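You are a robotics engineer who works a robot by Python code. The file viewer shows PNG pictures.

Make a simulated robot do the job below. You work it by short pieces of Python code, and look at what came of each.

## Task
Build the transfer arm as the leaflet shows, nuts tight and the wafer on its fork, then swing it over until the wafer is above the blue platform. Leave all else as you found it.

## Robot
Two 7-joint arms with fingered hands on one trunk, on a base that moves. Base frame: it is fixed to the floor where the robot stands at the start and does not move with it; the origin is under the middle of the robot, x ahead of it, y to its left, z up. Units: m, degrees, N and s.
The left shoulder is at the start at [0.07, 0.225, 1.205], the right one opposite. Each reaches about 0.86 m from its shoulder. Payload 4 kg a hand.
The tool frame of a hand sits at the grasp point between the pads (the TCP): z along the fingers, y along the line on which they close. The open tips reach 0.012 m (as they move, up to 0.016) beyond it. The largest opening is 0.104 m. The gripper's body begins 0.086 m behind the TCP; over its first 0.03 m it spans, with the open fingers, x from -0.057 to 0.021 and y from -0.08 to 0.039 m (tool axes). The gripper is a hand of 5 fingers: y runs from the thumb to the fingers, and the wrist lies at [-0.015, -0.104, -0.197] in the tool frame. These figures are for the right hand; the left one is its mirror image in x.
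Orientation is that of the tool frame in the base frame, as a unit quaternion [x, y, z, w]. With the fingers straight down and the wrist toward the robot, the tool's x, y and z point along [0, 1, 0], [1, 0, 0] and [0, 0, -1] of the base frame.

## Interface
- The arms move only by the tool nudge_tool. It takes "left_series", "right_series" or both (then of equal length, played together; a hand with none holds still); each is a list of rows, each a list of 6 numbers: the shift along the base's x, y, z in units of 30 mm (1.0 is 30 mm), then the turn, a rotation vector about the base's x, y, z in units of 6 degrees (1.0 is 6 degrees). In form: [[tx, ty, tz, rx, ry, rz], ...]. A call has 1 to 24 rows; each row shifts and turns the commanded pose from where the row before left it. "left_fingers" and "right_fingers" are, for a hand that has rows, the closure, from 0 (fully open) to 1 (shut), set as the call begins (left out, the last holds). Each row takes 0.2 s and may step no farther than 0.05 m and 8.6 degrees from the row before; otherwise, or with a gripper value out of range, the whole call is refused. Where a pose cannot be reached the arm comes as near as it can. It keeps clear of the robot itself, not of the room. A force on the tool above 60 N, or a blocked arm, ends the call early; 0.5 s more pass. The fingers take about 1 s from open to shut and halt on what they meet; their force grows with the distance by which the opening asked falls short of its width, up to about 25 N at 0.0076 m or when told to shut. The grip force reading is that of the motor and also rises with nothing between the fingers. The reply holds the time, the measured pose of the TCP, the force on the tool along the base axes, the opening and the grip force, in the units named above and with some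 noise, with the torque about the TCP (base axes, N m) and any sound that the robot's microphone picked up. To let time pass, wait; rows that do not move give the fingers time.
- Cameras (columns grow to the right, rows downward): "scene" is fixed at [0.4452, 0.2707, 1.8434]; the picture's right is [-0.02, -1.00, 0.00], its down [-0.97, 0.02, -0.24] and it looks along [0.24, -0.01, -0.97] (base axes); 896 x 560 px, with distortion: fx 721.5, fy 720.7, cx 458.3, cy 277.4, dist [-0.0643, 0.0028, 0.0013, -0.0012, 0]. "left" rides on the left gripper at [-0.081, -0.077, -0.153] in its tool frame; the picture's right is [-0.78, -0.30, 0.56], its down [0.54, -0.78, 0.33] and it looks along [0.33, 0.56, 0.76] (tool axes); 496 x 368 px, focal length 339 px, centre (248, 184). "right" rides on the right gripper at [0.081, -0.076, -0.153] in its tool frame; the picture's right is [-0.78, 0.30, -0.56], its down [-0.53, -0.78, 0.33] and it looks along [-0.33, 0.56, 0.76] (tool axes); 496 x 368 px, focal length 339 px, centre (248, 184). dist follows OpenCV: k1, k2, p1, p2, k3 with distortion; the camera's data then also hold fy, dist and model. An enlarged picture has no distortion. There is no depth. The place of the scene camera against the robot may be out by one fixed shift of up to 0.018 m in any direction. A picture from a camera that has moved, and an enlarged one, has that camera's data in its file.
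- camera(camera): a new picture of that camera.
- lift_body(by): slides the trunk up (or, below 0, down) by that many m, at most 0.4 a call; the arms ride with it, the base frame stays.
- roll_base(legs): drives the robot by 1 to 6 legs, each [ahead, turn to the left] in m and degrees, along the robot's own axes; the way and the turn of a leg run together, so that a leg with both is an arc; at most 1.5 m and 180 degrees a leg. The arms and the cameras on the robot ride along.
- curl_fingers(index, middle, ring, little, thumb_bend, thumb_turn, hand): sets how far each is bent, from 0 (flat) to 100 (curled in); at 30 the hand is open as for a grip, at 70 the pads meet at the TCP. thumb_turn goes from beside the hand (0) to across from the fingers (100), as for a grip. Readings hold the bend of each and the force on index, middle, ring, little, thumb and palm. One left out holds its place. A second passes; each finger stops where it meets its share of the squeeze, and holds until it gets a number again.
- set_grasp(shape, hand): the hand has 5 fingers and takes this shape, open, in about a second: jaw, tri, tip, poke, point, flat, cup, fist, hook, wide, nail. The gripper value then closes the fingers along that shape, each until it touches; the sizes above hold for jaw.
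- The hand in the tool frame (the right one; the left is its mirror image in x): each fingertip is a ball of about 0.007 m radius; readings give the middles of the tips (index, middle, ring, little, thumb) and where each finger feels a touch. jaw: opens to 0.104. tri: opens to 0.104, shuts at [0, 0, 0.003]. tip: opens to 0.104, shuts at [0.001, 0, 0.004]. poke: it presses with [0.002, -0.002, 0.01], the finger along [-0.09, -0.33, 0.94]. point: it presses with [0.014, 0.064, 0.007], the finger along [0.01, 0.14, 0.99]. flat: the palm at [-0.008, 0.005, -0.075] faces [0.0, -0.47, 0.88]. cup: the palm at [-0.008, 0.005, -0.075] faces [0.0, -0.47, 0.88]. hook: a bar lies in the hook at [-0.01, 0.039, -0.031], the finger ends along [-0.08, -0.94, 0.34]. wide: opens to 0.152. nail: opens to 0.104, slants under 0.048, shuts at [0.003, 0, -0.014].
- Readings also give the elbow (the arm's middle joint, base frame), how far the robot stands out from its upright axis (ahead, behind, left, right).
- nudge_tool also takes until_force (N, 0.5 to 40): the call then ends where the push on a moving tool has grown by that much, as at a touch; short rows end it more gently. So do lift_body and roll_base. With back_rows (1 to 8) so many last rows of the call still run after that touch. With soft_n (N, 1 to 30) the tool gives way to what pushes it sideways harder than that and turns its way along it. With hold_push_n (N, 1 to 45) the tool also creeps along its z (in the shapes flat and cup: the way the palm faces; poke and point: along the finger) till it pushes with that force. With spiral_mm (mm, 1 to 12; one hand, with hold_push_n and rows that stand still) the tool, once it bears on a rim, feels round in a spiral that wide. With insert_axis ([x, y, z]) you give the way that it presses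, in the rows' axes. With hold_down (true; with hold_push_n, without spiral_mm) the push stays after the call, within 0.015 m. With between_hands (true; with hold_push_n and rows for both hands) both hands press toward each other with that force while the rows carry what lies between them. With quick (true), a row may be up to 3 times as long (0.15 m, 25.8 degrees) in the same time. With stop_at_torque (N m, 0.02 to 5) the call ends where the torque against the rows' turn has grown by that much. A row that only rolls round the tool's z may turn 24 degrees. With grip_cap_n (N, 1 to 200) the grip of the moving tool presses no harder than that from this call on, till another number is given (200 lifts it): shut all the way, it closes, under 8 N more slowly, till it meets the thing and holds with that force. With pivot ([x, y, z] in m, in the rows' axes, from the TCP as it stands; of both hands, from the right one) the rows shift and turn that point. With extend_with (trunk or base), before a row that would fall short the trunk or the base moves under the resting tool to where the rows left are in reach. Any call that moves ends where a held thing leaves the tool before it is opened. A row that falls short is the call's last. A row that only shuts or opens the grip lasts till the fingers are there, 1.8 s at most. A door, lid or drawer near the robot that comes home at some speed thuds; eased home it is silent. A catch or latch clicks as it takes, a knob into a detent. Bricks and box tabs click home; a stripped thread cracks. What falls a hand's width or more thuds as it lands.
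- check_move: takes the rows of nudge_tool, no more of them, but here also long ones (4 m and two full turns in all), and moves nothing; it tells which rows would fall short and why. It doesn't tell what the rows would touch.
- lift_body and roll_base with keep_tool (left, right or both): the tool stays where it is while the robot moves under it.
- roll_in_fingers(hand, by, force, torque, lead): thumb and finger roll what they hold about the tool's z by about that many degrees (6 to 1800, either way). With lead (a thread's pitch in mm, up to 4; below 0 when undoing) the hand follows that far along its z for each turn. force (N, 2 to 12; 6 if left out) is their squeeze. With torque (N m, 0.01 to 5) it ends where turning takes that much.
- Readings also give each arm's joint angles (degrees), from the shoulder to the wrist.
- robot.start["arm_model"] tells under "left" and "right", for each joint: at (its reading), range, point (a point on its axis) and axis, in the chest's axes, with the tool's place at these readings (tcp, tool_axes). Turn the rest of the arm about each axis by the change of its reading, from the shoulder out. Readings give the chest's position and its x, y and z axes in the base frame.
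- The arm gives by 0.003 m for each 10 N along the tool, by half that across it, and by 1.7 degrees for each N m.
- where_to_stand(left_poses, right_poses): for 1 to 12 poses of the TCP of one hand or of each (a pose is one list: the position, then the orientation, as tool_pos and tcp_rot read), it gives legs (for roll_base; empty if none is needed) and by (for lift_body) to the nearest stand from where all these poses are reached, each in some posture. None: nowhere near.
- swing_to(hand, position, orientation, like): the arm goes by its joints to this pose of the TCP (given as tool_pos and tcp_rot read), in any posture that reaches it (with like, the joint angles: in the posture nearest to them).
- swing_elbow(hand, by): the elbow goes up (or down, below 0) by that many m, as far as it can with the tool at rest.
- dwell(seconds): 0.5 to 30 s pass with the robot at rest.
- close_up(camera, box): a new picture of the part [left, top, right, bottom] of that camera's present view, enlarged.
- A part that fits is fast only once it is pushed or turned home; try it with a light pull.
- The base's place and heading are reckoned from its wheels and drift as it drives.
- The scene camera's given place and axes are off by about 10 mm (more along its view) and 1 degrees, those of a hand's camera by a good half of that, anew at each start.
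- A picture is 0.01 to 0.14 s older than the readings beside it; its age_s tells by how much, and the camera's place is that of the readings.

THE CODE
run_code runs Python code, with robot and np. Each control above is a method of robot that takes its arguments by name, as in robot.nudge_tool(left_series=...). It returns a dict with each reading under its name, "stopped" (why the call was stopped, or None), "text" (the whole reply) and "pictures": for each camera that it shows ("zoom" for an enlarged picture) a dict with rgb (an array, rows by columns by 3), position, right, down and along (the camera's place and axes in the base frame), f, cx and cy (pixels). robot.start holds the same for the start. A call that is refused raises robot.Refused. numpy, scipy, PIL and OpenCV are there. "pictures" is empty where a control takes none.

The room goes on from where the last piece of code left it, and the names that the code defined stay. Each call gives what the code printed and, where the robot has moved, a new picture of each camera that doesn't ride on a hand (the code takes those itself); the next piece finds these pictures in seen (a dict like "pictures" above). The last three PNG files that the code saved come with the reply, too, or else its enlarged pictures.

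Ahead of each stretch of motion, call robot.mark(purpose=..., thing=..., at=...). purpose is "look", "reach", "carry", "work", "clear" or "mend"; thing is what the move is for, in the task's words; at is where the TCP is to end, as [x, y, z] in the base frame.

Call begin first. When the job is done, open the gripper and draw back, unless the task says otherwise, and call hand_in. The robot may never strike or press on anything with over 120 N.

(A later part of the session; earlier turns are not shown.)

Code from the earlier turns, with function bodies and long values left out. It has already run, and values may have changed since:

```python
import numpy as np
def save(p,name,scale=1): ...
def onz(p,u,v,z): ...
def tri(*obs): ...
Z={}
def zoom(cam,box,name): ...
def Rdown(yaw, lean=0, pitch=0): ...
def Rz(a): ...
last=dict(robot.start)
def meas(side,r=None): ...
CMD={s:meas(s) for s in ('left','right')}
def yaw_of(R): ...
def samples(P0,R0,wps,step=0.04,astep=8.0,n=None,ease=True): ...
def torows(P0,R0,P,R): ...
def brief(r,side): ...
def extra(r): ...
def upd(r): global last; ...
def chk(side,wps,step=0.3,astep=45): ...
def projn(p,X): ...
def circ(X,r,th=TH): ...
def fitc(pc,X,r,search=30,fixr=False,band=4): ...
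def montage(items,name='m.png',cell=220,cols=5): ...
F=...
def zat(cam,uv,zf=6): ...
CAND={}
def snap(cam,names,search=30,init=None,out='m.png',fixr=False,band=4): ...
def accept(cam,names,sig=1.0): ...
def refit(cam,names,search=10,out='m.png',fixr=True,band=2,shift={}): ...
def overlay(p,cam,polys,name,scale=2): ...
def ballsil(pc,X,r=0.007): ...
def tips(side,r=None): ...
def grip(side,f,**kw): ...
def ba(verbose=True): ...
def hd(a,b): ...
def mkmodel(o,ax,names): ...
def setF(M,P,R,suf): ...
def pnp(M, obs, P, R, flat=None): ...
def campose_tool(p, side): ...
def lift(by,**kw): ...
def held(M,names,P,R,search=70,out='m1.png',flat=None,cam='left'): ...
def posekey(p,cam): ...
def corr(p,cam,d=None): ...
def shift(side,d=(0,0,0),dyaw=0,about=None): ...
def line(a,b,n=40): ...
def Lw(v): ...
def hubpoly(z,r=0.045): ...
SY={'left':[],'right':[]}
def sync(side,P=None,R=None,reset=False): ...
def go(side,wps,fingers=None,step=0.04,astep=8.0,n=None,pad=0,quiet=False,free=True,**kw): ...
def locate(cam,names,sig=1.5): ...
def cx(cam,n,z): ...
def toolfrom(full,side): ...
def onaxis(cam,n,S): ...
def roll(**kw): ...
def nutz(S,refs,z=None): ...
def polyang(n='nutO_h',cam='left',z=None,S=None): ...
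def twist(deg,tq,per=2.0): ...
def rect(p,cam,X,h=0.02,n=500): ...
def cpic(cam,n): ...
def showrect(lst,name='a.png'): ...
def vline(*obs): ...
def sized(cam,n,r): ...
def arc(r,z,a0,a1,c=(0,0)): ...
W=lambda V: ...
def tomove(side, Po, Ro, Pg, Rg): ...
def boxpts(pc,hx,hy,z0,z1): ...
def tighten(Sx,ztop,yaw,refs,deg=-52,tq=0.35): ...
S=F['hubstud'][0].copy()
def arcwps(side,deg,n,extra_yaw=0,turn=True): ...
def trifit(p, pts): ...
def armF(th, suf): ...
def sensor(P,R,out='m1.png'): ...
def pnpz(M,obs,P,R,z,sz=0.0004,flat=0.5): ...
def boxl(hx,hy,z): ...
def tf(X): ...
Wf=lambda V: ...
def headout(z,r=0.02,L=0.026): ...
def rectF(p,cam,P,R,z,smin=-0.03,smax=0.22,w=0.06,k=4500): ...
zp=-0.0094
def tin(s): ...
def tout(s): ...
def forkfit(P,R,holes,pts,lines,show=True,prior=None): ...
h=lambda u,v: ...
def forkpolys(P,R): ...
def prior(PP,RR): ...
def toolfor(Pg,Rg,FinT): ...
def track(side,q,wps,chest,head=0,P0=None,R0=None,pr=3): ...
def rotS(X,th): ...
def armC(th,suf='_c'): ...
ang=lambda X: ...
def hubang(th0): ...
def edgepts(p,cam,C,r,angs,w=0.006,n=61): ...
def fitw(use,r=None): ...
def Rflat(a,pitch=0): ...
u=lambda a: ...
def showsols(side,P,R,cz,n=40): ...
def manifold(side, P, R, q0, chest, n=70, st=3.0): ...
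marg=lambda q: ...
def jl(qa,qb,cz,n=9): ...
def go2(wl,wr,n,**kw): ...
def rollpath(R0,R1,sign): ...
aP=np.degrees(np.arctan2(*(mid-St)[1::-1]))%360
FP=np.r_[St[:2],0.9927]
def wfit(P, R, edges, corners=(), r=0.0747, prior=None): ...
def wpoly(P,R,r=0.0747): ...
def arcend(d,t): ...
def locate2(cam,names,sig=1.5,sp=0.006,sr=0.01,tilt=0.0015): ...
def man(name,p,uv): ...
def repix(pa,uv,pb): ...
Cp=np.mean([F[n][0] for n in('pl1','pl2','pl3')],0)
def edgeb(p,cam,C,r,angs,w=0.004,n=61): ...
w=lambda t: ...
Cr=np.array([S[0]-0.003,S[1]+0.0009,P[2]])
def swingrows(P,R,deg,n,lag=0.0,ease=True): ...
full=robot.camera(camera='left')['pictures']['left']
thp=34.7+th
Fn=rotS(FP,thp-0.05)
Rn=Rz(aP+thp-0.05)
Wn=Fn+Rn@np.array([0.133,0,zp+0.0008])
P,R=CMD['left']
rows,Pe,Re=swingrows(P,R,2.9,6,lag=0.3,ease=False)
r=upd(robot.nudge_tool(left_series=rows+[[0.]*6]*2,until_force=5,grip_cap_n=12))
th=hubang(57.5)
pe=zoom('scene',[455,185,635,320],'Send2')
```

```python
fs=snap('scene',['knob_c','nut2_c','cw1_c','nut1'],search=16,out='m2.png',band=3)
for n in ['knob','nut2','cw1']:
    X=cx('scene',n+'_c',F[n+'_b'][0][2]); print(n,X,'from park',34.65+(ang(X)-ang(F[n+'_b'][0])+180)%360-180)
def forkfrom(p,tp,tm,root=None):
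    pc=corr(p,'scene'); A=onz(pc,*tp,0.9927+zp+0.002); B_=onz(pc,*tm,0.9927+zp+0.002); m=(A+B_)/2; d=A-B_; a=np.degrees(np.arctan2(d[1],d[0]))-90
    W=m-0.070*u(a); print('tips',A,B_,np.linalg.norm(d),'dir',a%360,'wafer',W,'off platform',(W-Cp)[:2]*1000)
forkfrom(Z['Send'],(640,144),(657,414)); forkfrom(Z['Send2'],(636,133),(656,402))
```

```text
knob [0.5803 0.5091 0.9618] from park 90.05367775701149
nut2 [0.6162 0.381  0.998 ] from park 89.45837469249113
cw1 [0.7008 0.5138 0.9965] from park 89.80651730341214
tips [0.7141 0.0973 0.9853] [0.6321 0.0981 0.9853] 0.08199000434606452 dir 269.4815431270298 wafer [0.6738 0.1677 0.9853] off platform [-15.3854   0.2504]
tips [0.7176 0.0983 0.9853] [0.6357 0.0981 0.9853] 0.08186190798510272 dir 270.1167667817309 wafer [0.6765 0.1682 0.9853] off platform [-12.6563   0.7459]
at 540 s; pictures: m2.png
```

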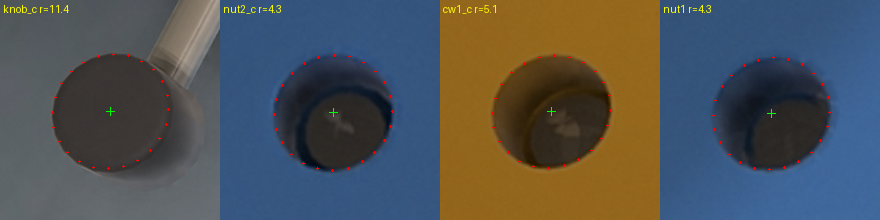

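```python
P,R=CMD['left']
r=go('left',[(P+0.005*u(37),R)],step=0.001,until_force=5,grip_cap_n=12,free=False); print(r['left_fingertips'])
th=hubang(55)
pe=zoom('scene',[455,185,635,320],'Send3')
```

```text
t=541.7 stop=stopped in row 6 (left hand): the force on the tool changed by as much as was asked; the commanded pose now lies on the row's line, as far along as the tool got left P=[0.6775 0.3004 1.0064] yaw=87.8 tilt=0.8 F=[-3.9, -0.7, 2.3] M=[0.01, 0.03, -0.05] gap=0.0212 gf=12.3 ff=[5.4, 7.9, 0.0, 0.1, 11.1, 0.1]
   q=[58.4, 0.6, -7.8, 34.8, -30.2, -94.3, 89.5] elbow=[0.3529, 0.2185, 1.2093] chest=[-0.012, -0.0028, 1.3656]
   touch [[-0.0051, 0.0123, 0.0029], [0.0073, 0.0128, 0.0041], None, None, [0.0004, -0.0128, 0.003]]
[[-0.0076, 0.0156, 0.0027], [0.0096, 0.0166, 0.0038], [0.0247, -0.0044, -0.065], [0.0365, -0.0045, -0.0696], [0.0008, -0.0198, 0.0035]]
hub 54.95326271268664 from park 89.65326271268664 [np.float64(54.8167335734841), np.float64(55.1883978187997)]
at 542 s; pictures: scene, m2.png, Send3.png
```

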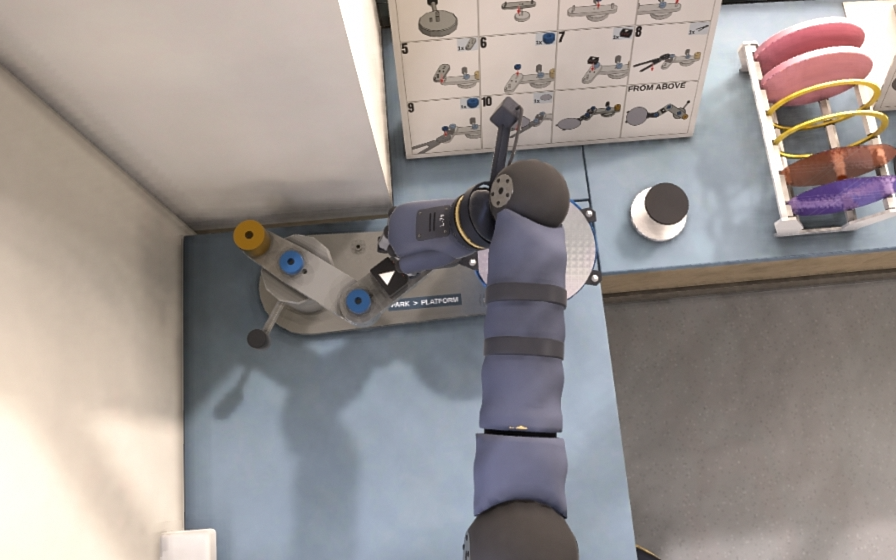

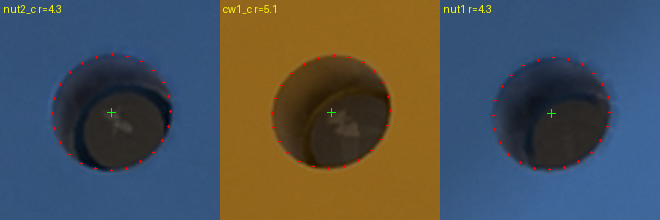

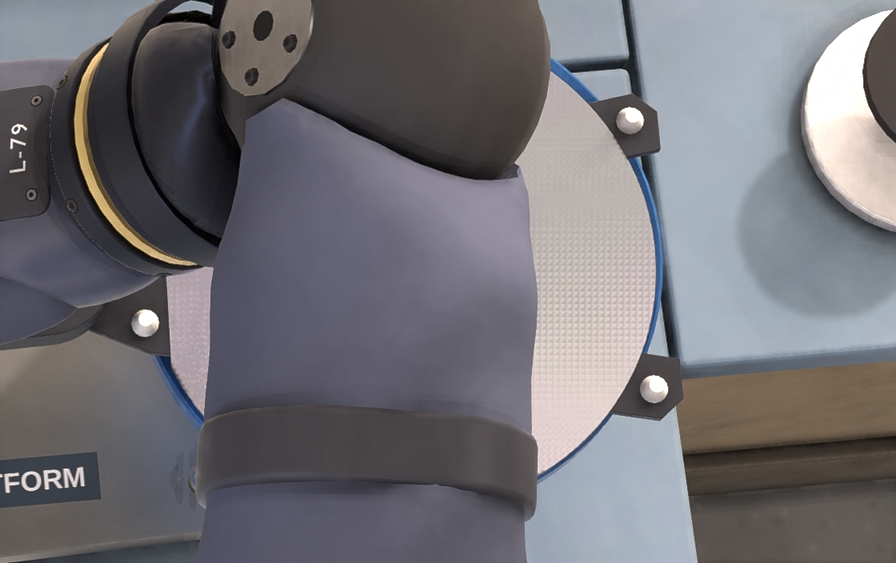

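```python
forkfrom(Z['Send3'],(630,120),(654,389))
robot.mark(purpose='clear',thing='transfer arm',at=[0.46,0.30,1.13])
r=upd(robot.nudge_tool(left_series=[[0.]*6]*2,left_fingers=0.63)); brief(r,'left'); print(r.get('left_touch'))
CMD['left']=meas('left'); SY['left']=[]; P,R=CMD['left']
r=go('left',[(P+[-0.001,0,0.015],R),(P+[-0.006,0,0.05],R)],step=0.015,quiet=True)
wps=[(np.array([0.61,0.30,1.10]),Rdown(70)),(np.array([0.46,0.30,1.13]),Rdown(35))]
o=track('left',np.array(last['left_joint angles']),wps,np.array(last['chest position']),head=-0.7,pr=4)
chk('left',wps)
```

```text
tips [0.7217 0.0998 0.9853] [0.6396 0.0984 0.9853] 0.08207951578646452 dir 270.94815021840583 wafer [0.6795 0.1691 0.9853] off platform [-9.6895  1.6391]
t=543.5 stop=None left P=[0.6792 0.301  1.0064] yaw=87.8 tilt=0.8 F=[0.0, 0.3, 0.2] M=[0.0, 0.02, 0.01] gap=0.039 gf=0.1 ff=[0.1, 0.0, 0.0, 0.0, 0.0, 0.1]
   q=[58.3, 0.6, -7.9, 34.9, -30.2, -94.4, 89.6] elbow=[0.3529, 0.2185, 1.2093] chest=[-0.0122, -0.0021, 1.3652]
None
0 [0.667 0.3   1.066] q [  55.    2.   -8.   52.  -30. -104.   81.] e 0.0000 elbow [0.343 0.227 1.194] wrist [0.644 0.197 1.263]
4 [0.601 0.3   1.103] q [  41.    6.   -8.   87.  -28. -112.   57.] e 0.0000 elbow [0.291 0.249 1.13 ] wrist [0.548 0.209 1.3  ]
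8 [0.529 0.3   1.123] q [  30.    0.    2.  112.  -30. -112.   30.] e 0.0000 elbow [0.242 0.221 1.09 ] wrist [0.45  0.229 1.32 ]
12 [0.46 0.3  1.13] q [  23.   -8.   12.  130.  -28. -112.    4.] e 0.0000 elbow [0.206 0.179 1.072] wrist [0.366 0.252 1.327]
2 rows: every row is in reach
left fingertips at the last pose, as now bent (base frame): [[0.486, 0.308, 1.124], [0.476, 0.323, 1.124], [0.44, 0.317, 1.184], [0.432, 0.327, 1.19], [0.438, 0.285, 1.125]]
at 545 s; pictures: scene
```

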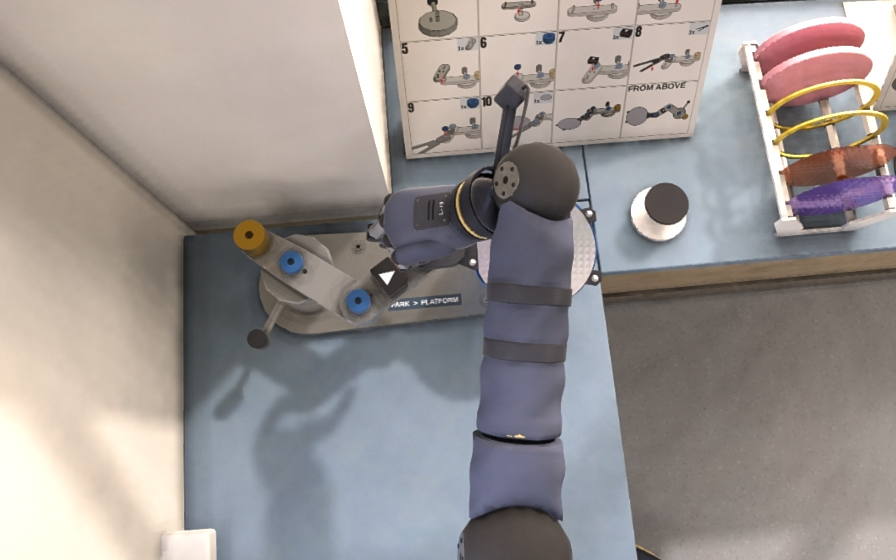

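```python
robot.mark(purpose='clear',thing='transfer arm',at=[0.45,0.32,1.07])
wps=[(np.array([0.61,0.305,1.07]),Rdown(68)),(np.array([0.45,0.32,1.07]),Rdown(20))]
r=go('left',wps,fingers=0.0,step=0.03,astep=8)
pe=zoom('scene',[215,170,635,380],'Sfinal'); 
pe2=zoom('scene',[445,180,625,315],'Sfinal2')
full=robot.camera(camera='left')['pictures']['left']; save(full,'b.png',2)
```

```text
t=547.4 stop=None left P=[0.4488 0.3203 1.0669] yaw=20.1 tilt=0.3 F=[-0.4, 0.0, -0.5] M=[-0.02, -0.02, -0.01] gap=0.103 gf=0.0 ff=[0.0, 0.1, 0.0, 0.0, 0.0, 0.0]
   q=[5.8, 24.0, 4.7, 129.3, 11.4, -100.8, 26.5] elbow=[0.1142, 0.3571, 1.0685] chest=[-0.0123, -0.0021, 1.3651]
at 547 s; pictures: scene, Sfinal.png, Sfinal2.png, b.png
```

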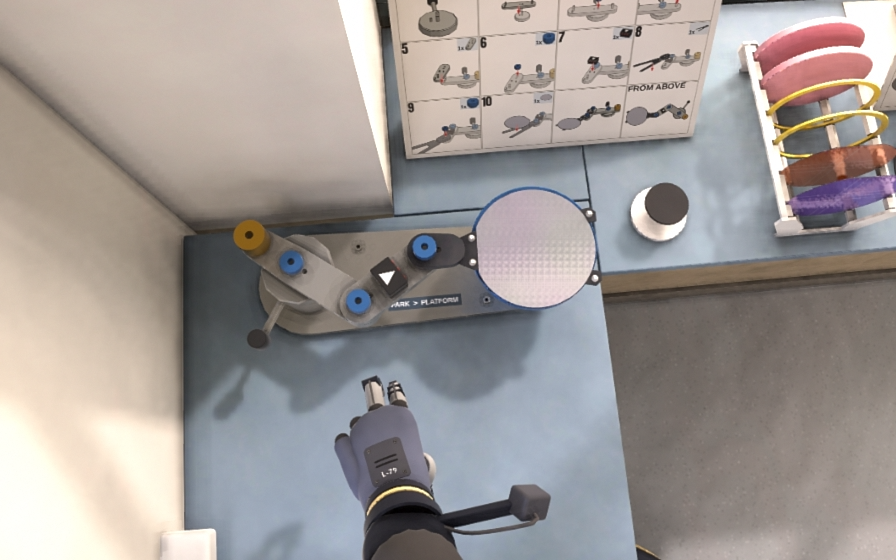

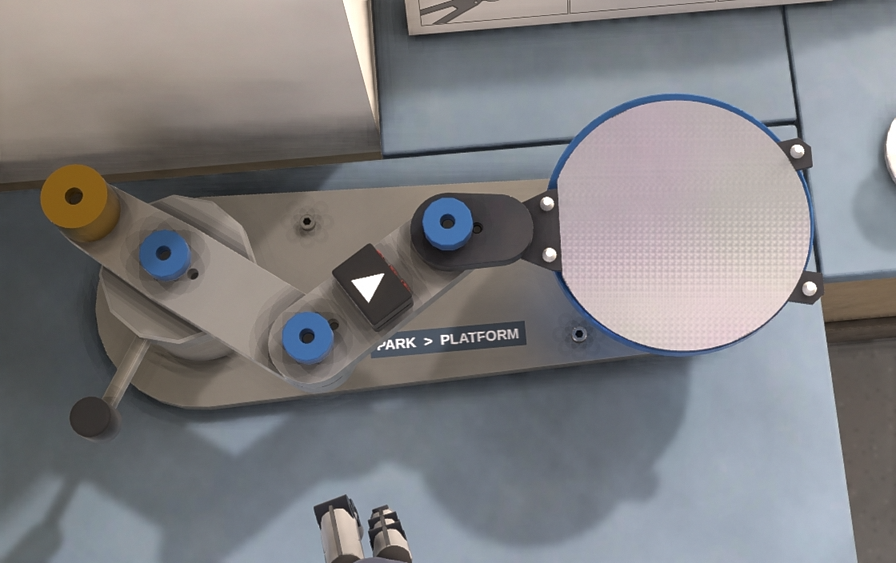

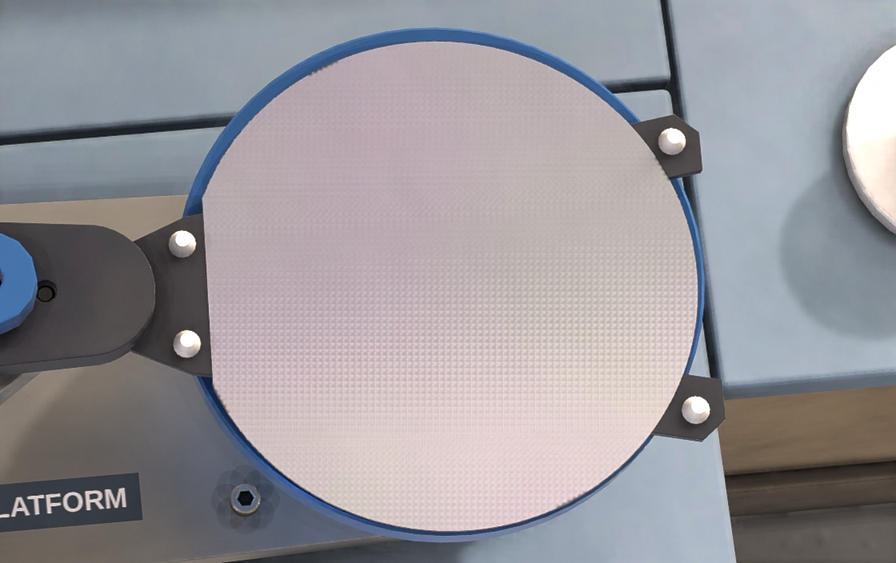

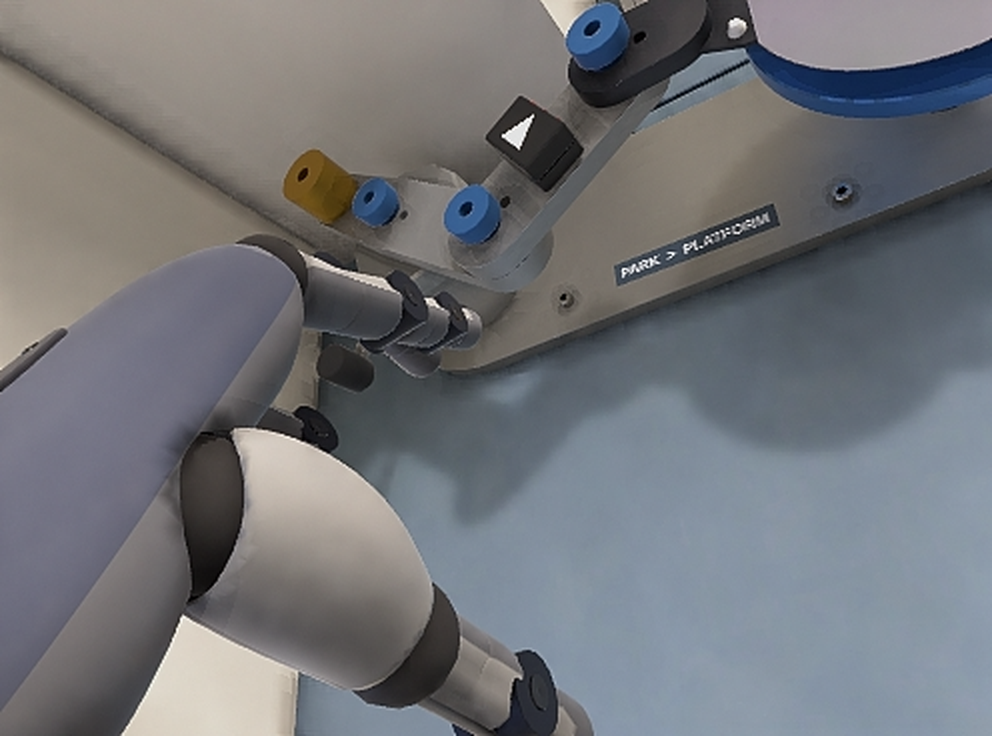

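```python
forkfrom(Z['Sfinal2'],(672,141),(696,410))
eF=np.array([(437,42),(520,56),(590,90),(697,280),(690,230),(690,350),(620,472),(540,517),(450,531),(350,513),(270,463),(228,410),(232,148),(280,98),(350,58)],float)
Pw,Rw=wfit(np.array([0.6795,0.169,0.9841]),Rz(91),[(Z['Sfinal2'],'scene',eF,1.5)],[(Z['Sfinal2'],'scene',-1,(203,199),2),(Z['Sfinal2'],'scene',1,(213,385),2)],prior=lambda P,R:[(P[2]-0.9841)/0.0005,R[0,2]/0.005,R[1,2]/0.005])
print('wafer off platform centre (mm)',(Pw-Cp)[:2]*1000)
armC(54.95); F['nut3_c'][0]=np.array([0.6785,0.3005,1.0098])
fs=snap('scene',['nut1','nut2_c','nut3_c','cw1_c'],search=14,out='m2.png',band=3)
fl=snap('left',['nut1','nut2_c','nut3_c','cw1_c','bolt2','bolt4'],search=25,out='m1.png',band=3)
for n in ['nut1','nut2_c','nut3_c','cw1_c']:
    a,b=CAND[('scene',n)],CAND[('left',n)]; print(n,tri((corr(a['p'],'scene'),*a['uv']),(corr(b['p'],'left'),*b['uv'])))
p=zoom('scene',[615,90,705,140],'Sabove')
```

```text
tips [0.7216 0.0997 0.9853] [0.6395 0.0983 0.9853] 0.08207668813318546 dir 270.94638960486213 wafer [0.6794 0.169  0.9853] off platform [-9.751   1.5263]
wafer [0.68   0.1692 0.9839] ypr [90.88 -0.03  0.06] res 0.48 sd [0.24 0.22 0.51] [0.27 0.26 0.38]
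wafer off platform centre (mm) [-9.1748  1.7297]
nut1 (array([0.6705, 0.4658, 0.9805]), [5.398686242121186e-05, 5.39868624213056e-05])
nut2_c (array([0.6172, 0.3813, 0.9941]), [0.00016233869441534675, 0.00016233869441547693])
nut3_c (array([0.678 , 0.3014, 1.0069]), [0.0005364668751160564, 0.0005364668751160206])
cw1_c (array([0.7016, 0.5147, 0.9938]), [9.170514486393952e-05, 9.170514486405224e-05])
at 547 s; pictures: m2.png, m1.png, Sabove.png
```

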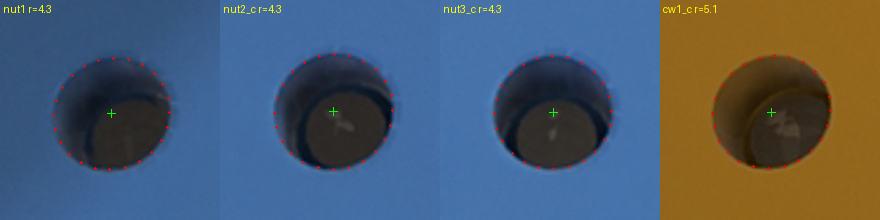

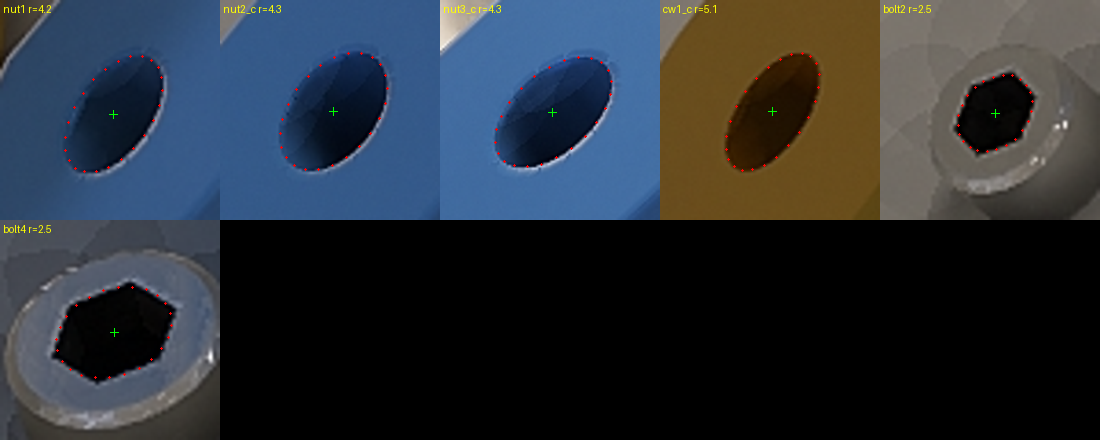

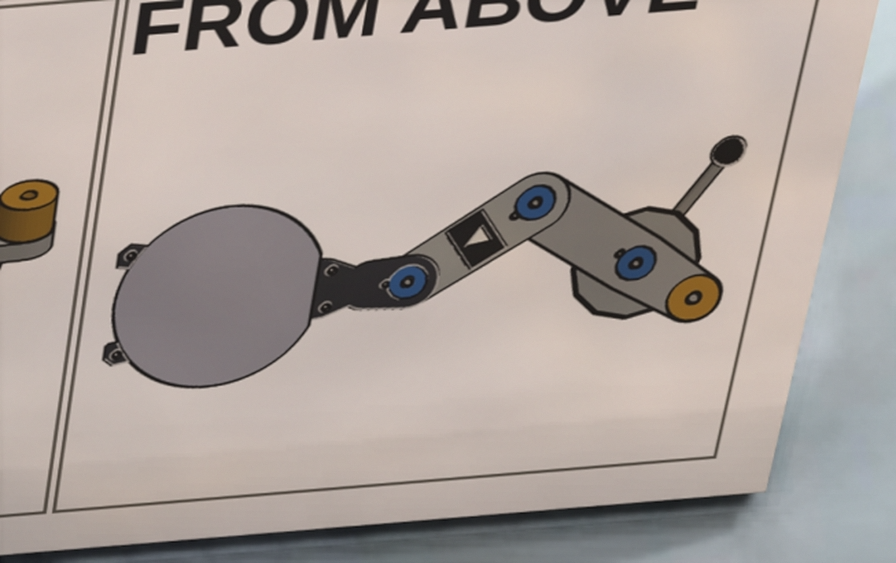

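Request:
hand_in()

```text
Handed in.
```

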